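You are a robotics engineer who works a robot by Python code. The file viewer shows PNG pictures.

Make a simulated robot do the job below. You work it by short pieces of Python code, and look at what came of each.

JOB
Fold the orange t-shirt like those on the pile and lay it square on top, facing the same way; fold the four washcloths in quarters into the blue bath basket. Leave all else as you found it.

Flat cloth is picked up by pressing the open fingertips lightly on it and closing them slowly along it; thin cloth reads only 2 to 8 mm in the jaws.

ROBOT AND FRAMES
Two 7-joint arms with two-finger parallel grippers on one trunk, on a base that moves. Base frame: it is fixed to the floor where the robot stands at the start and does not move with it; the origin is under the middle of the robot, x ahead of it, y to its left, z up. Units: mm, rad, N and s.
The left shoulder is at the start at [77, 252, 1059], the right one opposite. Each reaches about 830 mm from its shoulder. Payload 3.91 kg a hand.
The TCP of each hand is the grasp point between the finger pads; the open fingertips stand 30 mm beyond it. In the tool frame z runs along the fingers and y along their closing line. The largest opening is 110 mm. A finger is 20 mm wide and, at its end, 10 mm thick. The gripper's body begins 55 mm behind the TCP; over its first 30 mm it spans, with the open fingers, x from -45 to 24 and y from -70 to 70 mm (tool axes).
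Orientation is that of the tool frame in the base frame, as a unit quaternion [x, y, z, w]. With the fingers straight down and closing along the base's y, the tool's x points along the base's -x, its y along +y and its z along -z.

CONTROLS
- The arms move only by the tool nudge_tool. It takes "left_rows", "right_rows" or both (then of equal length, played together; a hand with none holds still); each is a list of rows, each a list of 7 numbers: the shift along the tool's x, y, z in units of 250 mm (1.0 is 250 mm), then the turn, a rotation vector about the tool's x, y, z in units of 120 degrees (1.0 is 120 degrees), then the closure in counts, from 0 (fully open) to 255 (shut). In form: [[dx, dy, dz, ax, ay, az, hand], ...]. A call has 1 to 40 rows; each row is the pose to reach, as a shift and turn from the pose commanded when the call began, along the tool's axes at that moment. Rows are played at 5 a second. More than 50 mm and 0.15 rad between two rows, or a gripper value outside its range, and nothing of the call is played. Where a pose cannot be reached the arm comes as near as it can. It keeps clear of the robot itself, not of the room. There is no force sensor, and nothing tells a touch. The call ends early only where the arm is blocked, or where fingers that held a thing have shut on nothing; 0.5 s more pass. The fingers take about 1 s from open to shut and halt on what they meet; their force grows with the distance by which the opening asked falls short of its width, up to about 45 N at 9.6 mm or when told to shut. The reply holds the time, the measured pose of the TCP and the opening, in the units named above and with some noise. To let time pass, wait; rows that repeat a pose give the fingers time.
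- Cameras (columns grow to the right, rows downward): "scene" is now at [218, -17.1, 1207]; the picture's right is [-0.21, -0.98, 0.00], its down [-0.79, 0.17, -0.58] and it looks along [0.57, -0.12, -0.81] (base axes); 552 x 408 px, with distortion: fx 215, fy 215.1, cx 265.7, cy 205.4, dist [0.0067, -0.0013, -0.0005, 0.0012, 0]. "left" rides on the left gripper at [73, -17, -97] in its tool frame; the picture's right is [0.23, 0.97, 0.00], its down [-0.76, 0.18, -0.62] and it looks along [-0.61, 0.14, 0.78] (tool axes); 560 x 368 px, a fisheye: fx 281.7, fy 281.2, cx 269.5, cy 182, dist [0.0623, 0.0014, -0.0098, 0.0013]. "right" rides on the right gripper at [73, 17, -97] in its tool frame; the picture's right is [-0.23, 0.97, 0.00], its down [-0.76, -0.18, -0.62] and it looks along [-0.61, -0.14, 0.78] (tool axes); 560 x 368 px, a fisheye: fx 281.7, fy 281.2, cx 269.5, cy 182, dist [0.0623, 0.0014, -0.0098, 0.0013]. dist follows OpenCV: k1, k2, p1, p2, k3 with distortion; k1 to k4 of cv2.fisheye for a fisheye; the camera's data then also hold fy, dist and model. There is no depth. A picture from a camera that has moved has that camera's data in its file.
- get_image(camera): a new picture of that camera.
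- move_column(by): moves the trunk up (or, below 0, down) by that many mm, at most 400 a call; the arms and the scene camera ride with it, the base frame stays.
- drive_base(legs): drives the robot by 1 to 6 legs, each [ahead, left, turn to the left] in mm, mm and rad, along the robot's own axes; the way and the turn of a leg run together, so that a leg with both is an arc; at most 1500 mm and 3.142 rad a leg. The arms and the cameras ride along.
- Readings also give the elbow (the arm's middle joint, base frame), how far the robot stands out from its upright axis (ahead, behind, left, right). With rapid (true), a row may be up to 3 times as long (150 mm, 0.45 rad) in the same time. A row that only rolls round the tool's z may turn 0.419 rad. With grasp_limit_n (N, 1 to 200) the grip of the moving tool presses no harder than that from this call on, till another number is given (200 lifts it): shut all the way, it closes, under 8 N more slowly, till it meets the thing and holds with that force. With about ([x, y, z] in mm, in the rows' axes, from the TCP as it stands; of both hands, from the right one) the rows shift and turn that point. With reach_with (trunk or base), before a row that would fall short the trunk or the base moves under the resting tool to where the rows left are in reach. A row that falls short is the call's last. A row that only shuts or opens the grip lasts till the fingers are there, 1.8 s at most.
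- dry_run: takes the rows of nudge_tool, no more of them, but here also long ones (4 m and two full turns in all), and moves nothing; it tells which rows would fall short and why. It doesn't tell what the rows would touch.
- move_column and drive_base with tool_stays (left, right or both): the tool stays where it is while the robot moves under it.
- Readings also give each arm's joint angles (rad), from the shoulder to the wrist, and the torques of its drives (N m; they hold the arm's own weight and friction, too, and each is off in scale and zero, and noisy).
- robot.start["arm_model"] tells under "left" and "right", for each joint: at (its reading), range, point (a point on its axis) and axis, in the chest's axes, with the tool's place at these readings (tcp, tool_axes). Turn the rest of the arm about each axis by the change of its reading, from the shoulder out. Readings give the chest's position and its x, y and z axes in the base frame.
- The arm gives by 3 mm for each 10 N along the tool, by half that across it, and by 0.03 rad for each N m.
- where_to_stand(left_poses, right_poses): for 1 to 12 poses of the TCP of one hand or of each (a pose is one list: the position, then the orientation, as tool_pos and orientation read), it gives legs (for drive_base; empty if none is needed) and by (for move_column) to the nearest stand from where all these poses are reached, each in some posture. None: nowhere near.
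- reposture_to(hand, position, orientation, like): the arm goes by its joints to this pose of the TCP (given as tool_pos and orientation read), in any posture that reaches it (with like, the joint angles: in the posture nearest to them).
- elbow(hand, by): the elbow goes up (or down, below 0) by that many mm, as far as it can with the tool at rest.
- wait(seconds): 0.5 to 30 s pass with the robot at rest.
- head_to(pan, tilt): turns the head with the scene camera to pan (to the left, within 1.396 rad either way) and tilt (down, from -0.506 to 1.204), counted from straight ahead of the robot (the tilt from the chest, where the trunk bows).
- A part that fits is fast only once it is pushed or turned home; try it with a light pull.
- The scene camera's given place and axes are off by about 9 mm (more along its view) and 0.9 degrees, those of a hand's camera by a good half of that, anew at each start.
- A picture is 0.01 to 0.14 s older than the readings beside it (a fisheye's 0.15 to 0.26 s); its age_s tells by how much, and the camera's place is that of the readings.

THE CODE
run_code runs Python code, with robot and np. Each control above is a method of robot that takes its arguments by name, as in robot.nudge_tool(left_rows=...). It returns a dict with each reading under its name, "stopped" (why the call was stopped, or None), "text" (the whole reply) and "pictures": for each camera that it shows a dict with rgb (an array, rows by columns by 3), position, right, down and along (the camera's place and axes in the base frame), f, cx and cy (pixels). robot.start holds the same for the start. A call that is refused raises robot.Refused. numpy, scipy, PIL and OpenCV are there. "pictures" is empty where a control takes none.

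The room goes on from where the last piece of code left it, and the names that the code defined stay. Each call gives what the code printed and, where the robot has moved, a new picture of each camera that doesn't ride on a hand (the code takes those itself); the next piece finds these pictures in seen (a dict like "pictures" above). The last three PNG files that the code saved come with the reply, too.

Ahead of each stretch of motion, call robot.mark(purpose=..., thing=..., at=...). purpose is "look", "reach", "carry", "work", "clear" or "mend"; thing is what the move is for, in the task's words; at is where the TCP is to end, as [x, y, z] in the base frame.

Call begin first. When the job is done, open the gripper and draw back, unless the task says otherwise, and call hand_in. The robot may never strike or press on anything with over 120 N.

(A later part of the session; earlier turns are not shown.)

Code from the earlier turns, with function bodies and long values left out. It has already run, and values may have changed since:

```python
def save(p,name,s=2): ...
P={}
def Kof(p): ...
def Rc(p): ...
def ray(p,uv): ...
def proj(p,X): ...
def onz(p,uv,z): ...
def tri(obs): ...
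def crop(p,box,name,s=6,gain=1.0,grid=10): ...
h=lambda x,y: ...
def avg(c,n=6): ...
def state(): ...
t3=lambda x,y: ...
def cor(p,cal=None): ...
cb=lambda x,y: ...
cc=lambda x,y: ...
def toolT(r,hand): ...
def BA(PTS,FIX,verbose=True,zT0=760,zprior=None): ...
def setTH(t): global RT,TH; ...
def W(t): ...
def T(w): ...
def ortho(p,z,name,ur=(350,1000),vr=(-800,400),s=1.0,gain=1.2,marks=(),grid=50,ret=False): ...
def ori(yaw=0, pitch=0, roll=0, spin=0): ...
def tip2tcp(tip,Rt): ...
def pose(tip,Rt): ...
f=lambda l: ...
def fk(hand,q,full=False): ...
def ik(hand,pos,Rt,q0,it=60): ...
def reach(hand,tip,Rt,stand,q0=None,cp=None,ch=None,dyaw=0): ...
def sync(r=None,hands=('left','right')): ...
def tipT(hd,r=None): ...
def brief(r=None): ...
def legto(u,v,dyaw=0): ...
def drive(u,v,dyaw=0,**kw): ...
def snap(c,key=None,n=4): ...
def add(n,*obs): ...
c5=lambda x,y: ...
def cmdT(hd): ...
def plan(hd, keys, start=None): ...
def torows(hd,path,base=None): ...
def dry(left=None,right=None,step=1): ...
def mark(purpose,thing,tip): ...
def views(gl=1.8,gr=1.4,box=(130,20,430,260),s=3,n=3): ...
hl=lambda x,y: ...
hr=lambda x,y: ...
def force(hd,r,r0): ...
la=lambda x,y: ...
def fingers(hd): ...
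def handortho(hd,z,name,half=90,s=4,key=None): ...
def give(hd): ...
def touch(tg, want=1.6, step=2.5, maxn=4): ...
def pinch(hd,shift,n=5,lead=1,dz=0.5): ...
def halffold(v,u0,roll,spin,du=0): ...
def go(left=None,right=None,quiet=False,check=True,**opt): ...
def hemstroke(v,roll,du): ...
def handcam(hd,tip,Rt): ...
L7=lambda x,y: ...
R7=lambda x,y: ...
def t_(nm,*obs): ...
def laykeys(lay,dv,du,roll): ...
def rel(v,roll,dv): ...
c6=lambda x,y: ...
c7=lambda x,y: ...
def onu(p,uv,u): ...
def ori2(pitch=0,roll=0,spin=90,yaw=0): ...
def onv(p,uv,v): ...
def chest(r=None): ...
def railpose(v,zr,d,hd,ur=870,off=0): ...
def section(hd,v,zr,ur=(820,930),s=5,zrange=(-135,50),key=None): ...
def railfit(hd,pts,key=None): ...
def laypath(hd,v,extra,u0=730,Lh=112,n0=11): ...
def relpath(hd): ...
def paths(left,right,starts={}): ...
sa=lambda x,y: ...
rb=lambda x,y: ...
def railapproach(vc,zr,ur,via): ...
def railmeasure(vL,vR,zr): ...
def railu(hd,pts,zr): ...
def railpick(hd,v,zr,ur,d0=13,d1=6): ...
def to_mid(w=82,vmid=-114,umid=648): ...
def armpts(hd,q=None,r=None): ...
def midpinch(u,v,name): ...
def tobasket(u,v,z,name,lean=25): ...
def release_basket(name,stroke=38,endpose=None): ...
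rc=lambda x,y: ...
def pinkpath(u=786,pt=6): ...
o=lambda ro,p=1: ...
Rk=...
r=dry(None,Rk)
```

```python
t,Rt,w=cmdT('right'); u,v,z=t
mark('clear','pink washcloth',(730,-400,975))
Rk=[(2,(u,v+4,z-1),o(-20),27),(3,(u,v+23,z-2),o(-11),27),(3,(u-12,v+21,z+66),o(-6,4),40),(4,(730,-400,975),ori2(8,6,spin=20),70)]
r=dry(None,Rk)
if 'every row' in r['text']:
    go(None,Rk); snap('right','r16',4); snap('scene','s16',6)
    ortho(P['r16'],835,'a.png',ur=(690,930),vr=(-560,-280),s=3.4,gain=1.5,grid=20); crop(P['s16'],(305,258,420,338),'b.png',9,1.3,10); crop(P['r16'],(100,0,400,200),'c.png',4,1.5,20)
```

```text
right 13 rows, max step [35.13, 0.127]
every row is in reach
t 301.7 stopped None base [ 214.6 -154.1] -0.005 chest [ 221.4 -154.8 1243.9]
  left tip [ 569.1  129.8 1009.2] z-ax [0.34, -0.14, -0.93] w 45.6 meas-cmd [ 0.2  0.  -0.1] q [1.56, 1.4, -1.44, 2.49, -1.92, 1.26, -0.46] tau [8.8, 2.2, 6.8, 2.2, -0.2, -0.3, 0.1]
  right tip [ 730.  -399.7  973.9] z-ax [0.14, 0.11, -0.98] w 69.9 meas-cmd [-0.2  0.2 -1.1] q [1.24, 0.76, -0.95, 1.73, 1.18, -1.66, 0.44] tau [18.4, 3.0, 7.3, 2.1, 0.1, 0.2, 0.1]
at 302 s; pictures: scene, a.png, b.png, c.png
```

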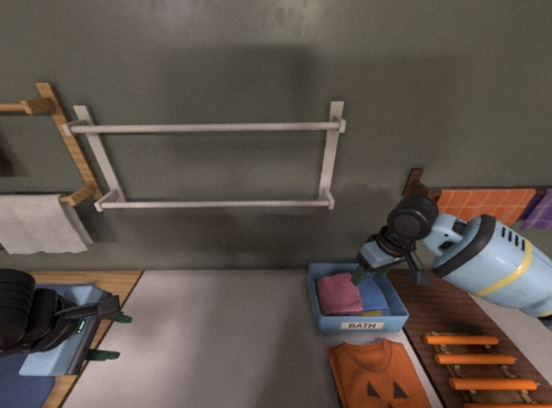

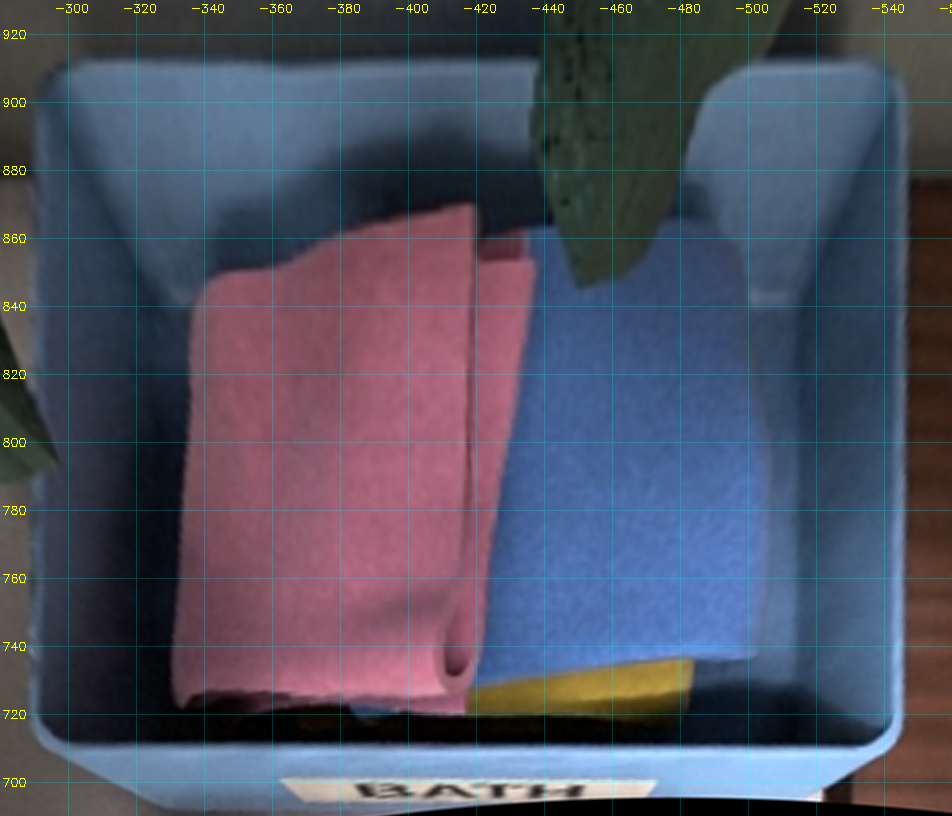

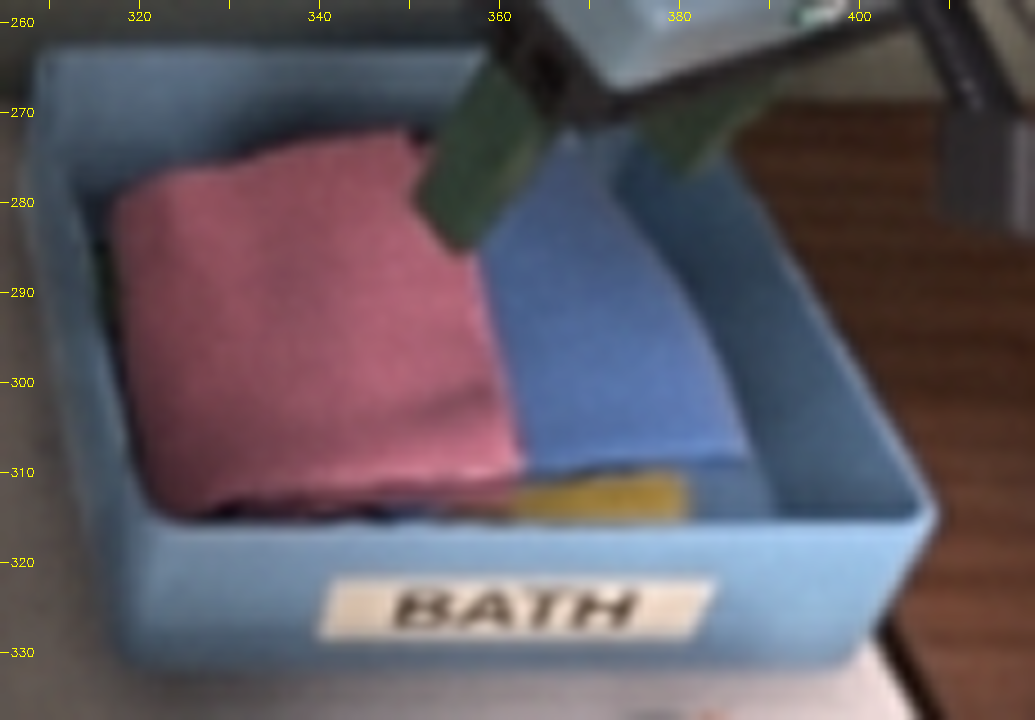

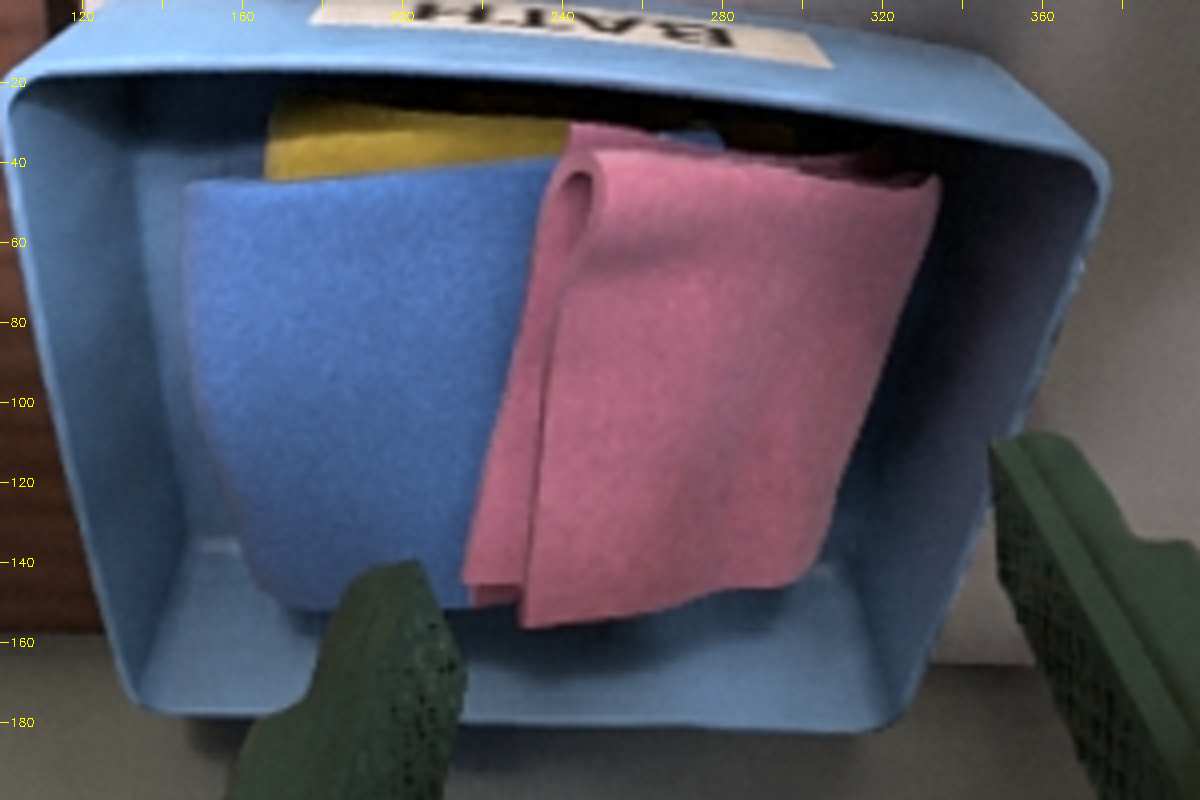

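```python
snap('right','r16',6); snap('scene','s16',8)
o2=lambda nm,a,b:t_(nm,('s16',a),('r16',b))
a=o2('pink near-right top',(362.5,309.5),(245,38))
b=o2('pink near-right low',(361.5,313),(242,30.5))
c=o2('pink far-right top',(349.5,272),(230,156))
d=o2('pink far-left',(317.5,279),(302,142))
e=o2('pink near-left',(324,314.5),(334,44))
o2('rim near-right',(408,315),(102,21)); o2('rim near-left',(320,315.5),(376,42)); o2('rim far-left',(309,263),(323,181))
o2('blue near-right',(387.5,308),(146,45))
print(np.linalg.norm(a-e),np.linalg.norm(c-d),np.linalg.norm(a-c),np.linalg.norm(d-e))
crop(P['s16'],(300,255,440,408),'b.png',6,1.3,10)
```

```text
pink near-right top [ 720.7 -414.6  854.1] 0.2
pink near-right low [ 721.  -416.5  835.5] 0.9
pink far-right top [ 852.  -420.2  855.6] 1.0
pink far-left [ 872.6 -324.1  797.4] 0.2
pink near-left [ 736.4 -317.7  799.4] 2.2
rim near-right [ 707.8 -534.9  849.8] 0.9
rim near-left [ 711.5 -294.4  839.9] 0.2
rim far-left [ 905.5 -295.2  840.2] 1.4
blue near-right [ 740.7 -503.1  827.9] 1.4
112.36438860831689 114.1498378205775 131.43109709285952 136.38593842547482
at 302 s; pictures: b.png
```

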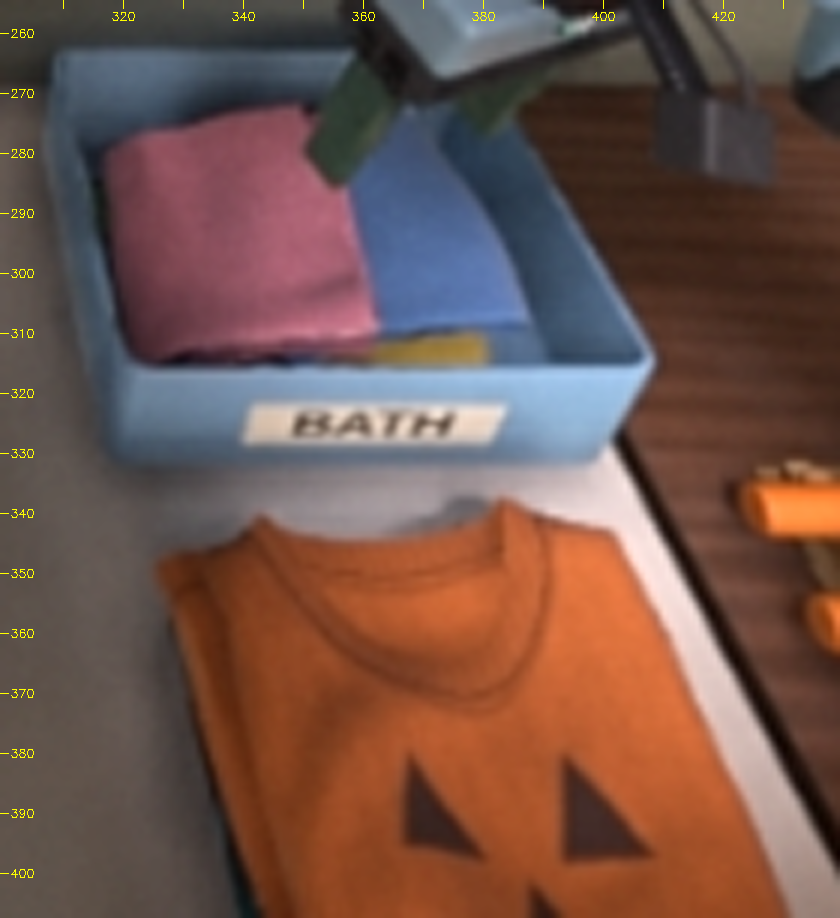

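```python
mark('clear','pink washcloth',(520,-400,1040))
sync()
Rk=[(8,(520,-400,1040),ori2(8,6,spin=20),110)]
Lk=[(8,(520,150,1040),None,110)]
r=dry(Lk,Rk)
if 'every row' in r['text']:
    go(Lk,Rk); snap('right','r17',5); snap('scene','s17',6); snap('left','l17',3)
    ortho(P['r17'],825,'a.png',ur=(400,930),vr=(-600,-240),s=2,gain=1.5,grid=50); crop(P['r17'],(0,0,560,368),'b.png',2,1.5,0); crop(P['s17'],(0,0,552,408),'c.png',2,1.3,0)
```

```text
left 8 rows, max step [11.265, 0.0]
right 8 rows, max step [40.391, 0.001]
left hand would fall short: row 3, 4, 5, 6, 7, 8 (row 3: joint 4 at its end (1 is at the shoulder); short by 11.0 mm and 0.0 rad; the last pose is in reach with the trunk moved by -200.0 mm; with reach_with the robot looks for a place from which the rows are in reach)
right hand would fall short: row 8 (row 8: joint 4 at its end (1 is at the shoulder); short by 6.0 mm and 0.0 rad; the last pose is in reach with the trunk moved by -150.0 mm; with reach_with the robot looks for a place from which the rows are in reach)
at 302 s; pictures: scene
```

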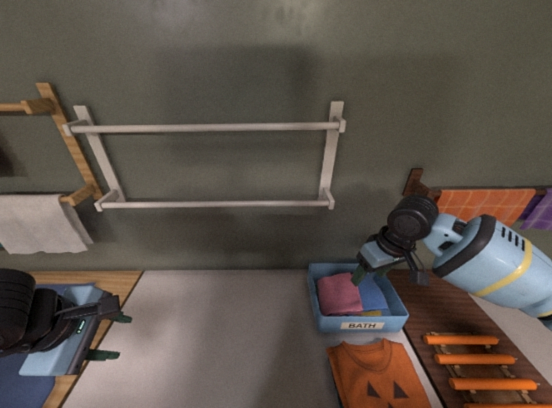

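```python
mark('clear','pink washcloth',(560,-400,1025))
Rk=[(7,(560,-400,1025),ori2(4,6,spin=20),110)]
Lk=[(7,None,None,110)]
r=dry(Lk,Rk)
if 'every row' in r['text']:
    go(Lk,Rk); snap('right','r17',5); snap('scene','s17',6); snap('left','l17',3)
    ortho(P['r17'],825,'a.png',ur=(400,930),vr=(-600,-240),s=2,gain=1.5,grid=50); crop(P['r17'],(0,0,560,368),'b.png',2,1.5,0); crop(P['s17'],(0,0,552,408),'c.png',2,1.3,0)
```

```text
left 7 rows, max step [0.0, 0.0]
right 7 rows, max step [37.338, 0.016]
every row is in reach
t 303.6 stopped None base [ 214.6 -154.1] -0.005 chest [ 221.5 -154.9 1243.9]
  left tip [ 569.3  129.6 1009.2] z-ax [0.34, -0.14, -0.93] w 110.0 meas-cmd [ 0.1 -0.2  0. ] q [1.56, 1.4, -1.44, 2.49, -1.92, 1.26, -0.47] tau [9.3, 2.6, 6.6, 2.3, -0.2, -0.4, 0.0]
  right tip [ 559.4 -400.9 1025.3] z-ax [0.07, 0.1, -0.99] w 110.0 meas-cmd [-0.5 -0.8  0.3] q [1.15, 1.02, -0.82, 2.35, 1.44, -1.8, 0.82] tau [12.9, 3.8, 6.0, 0.4, 0.1, 0.2, 0.2]
at 304 s; pictures: scene, a.png, b.png, c.png
```

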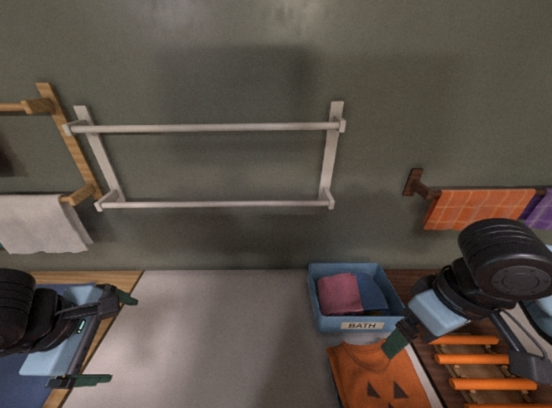

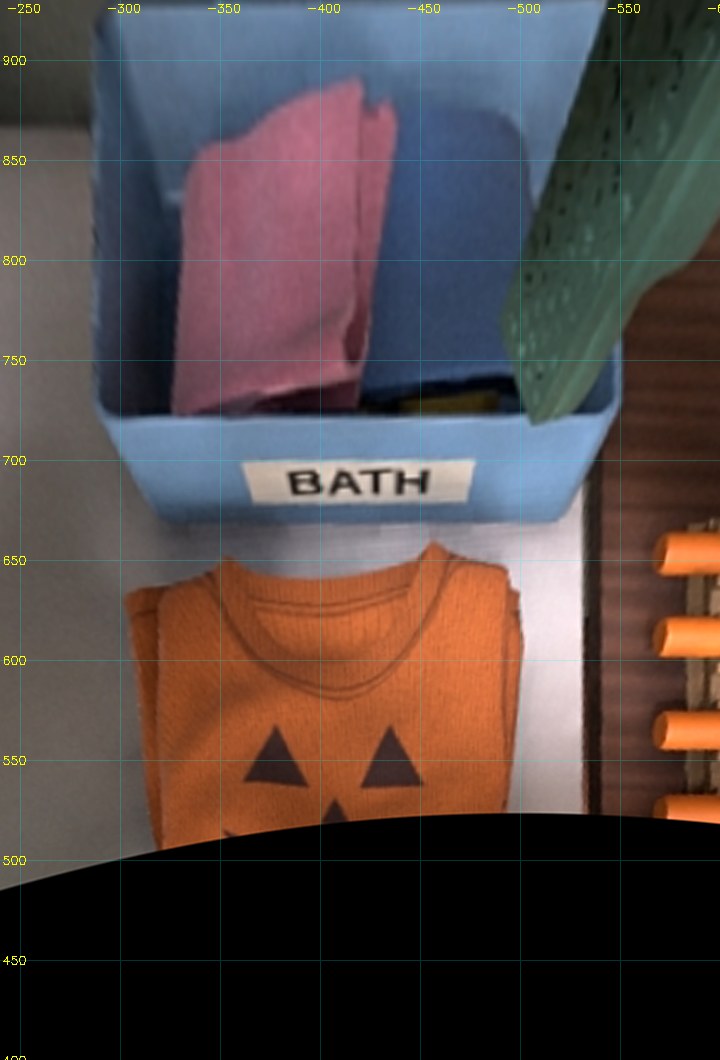

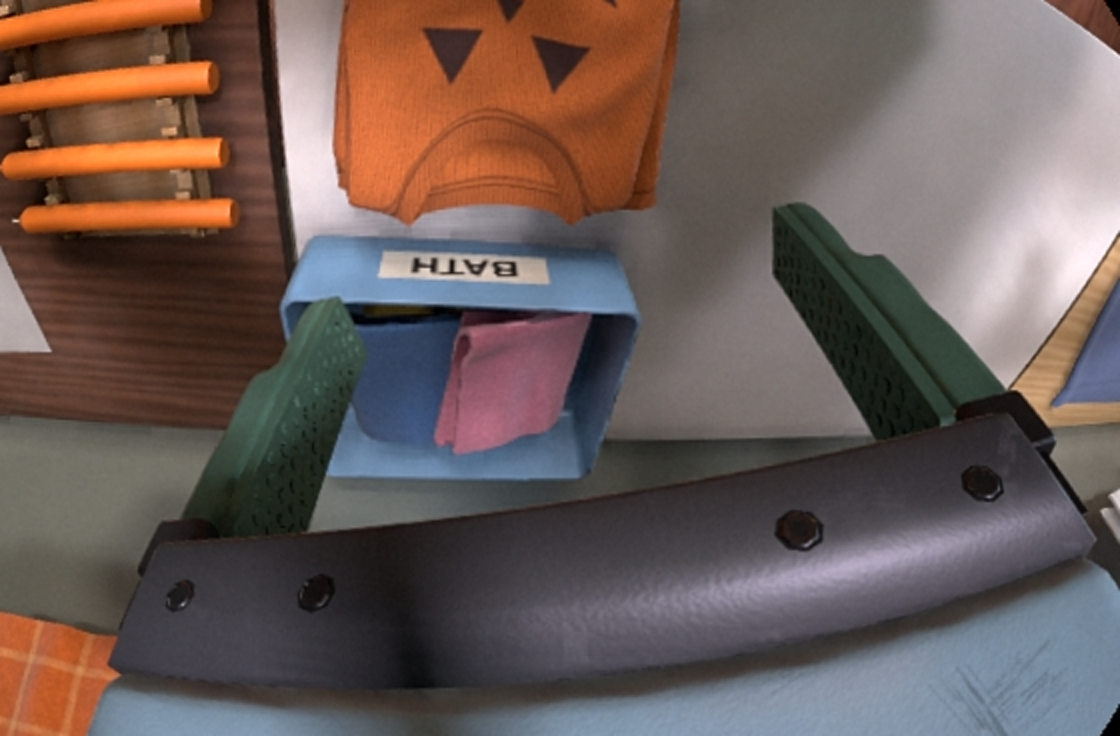

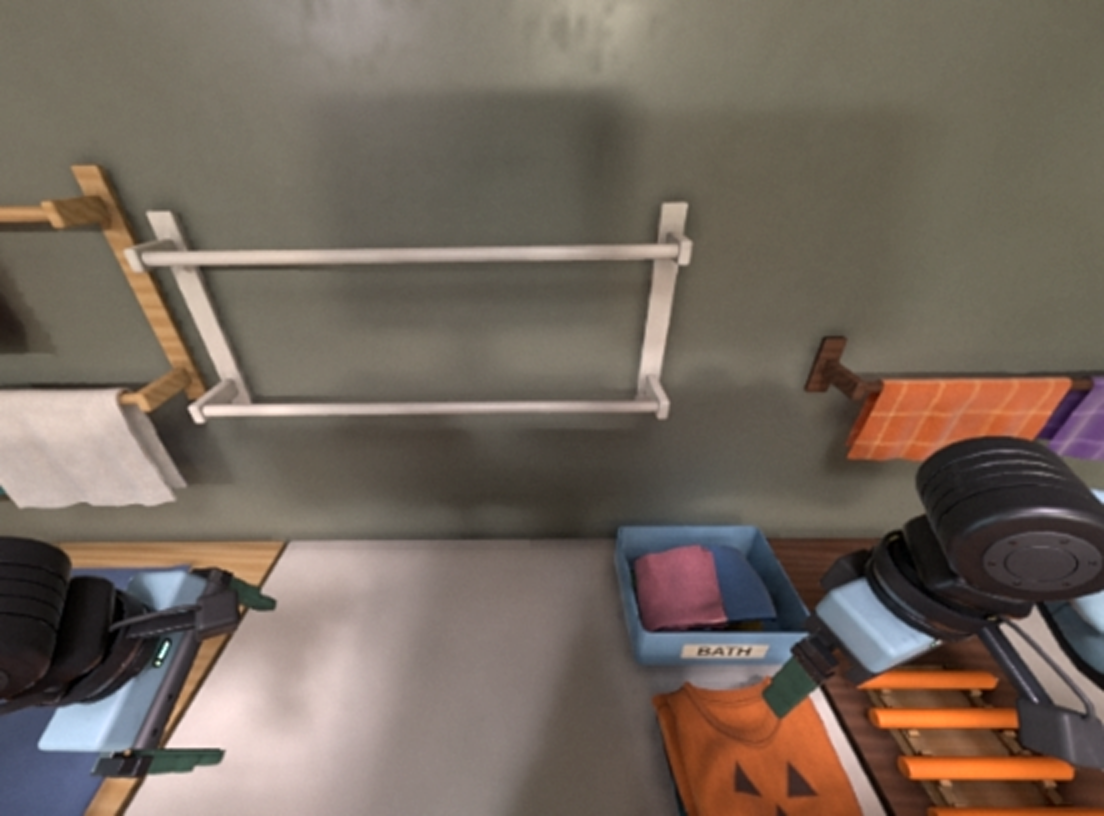

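Request:
hand_in()

```text
Handed in.
```

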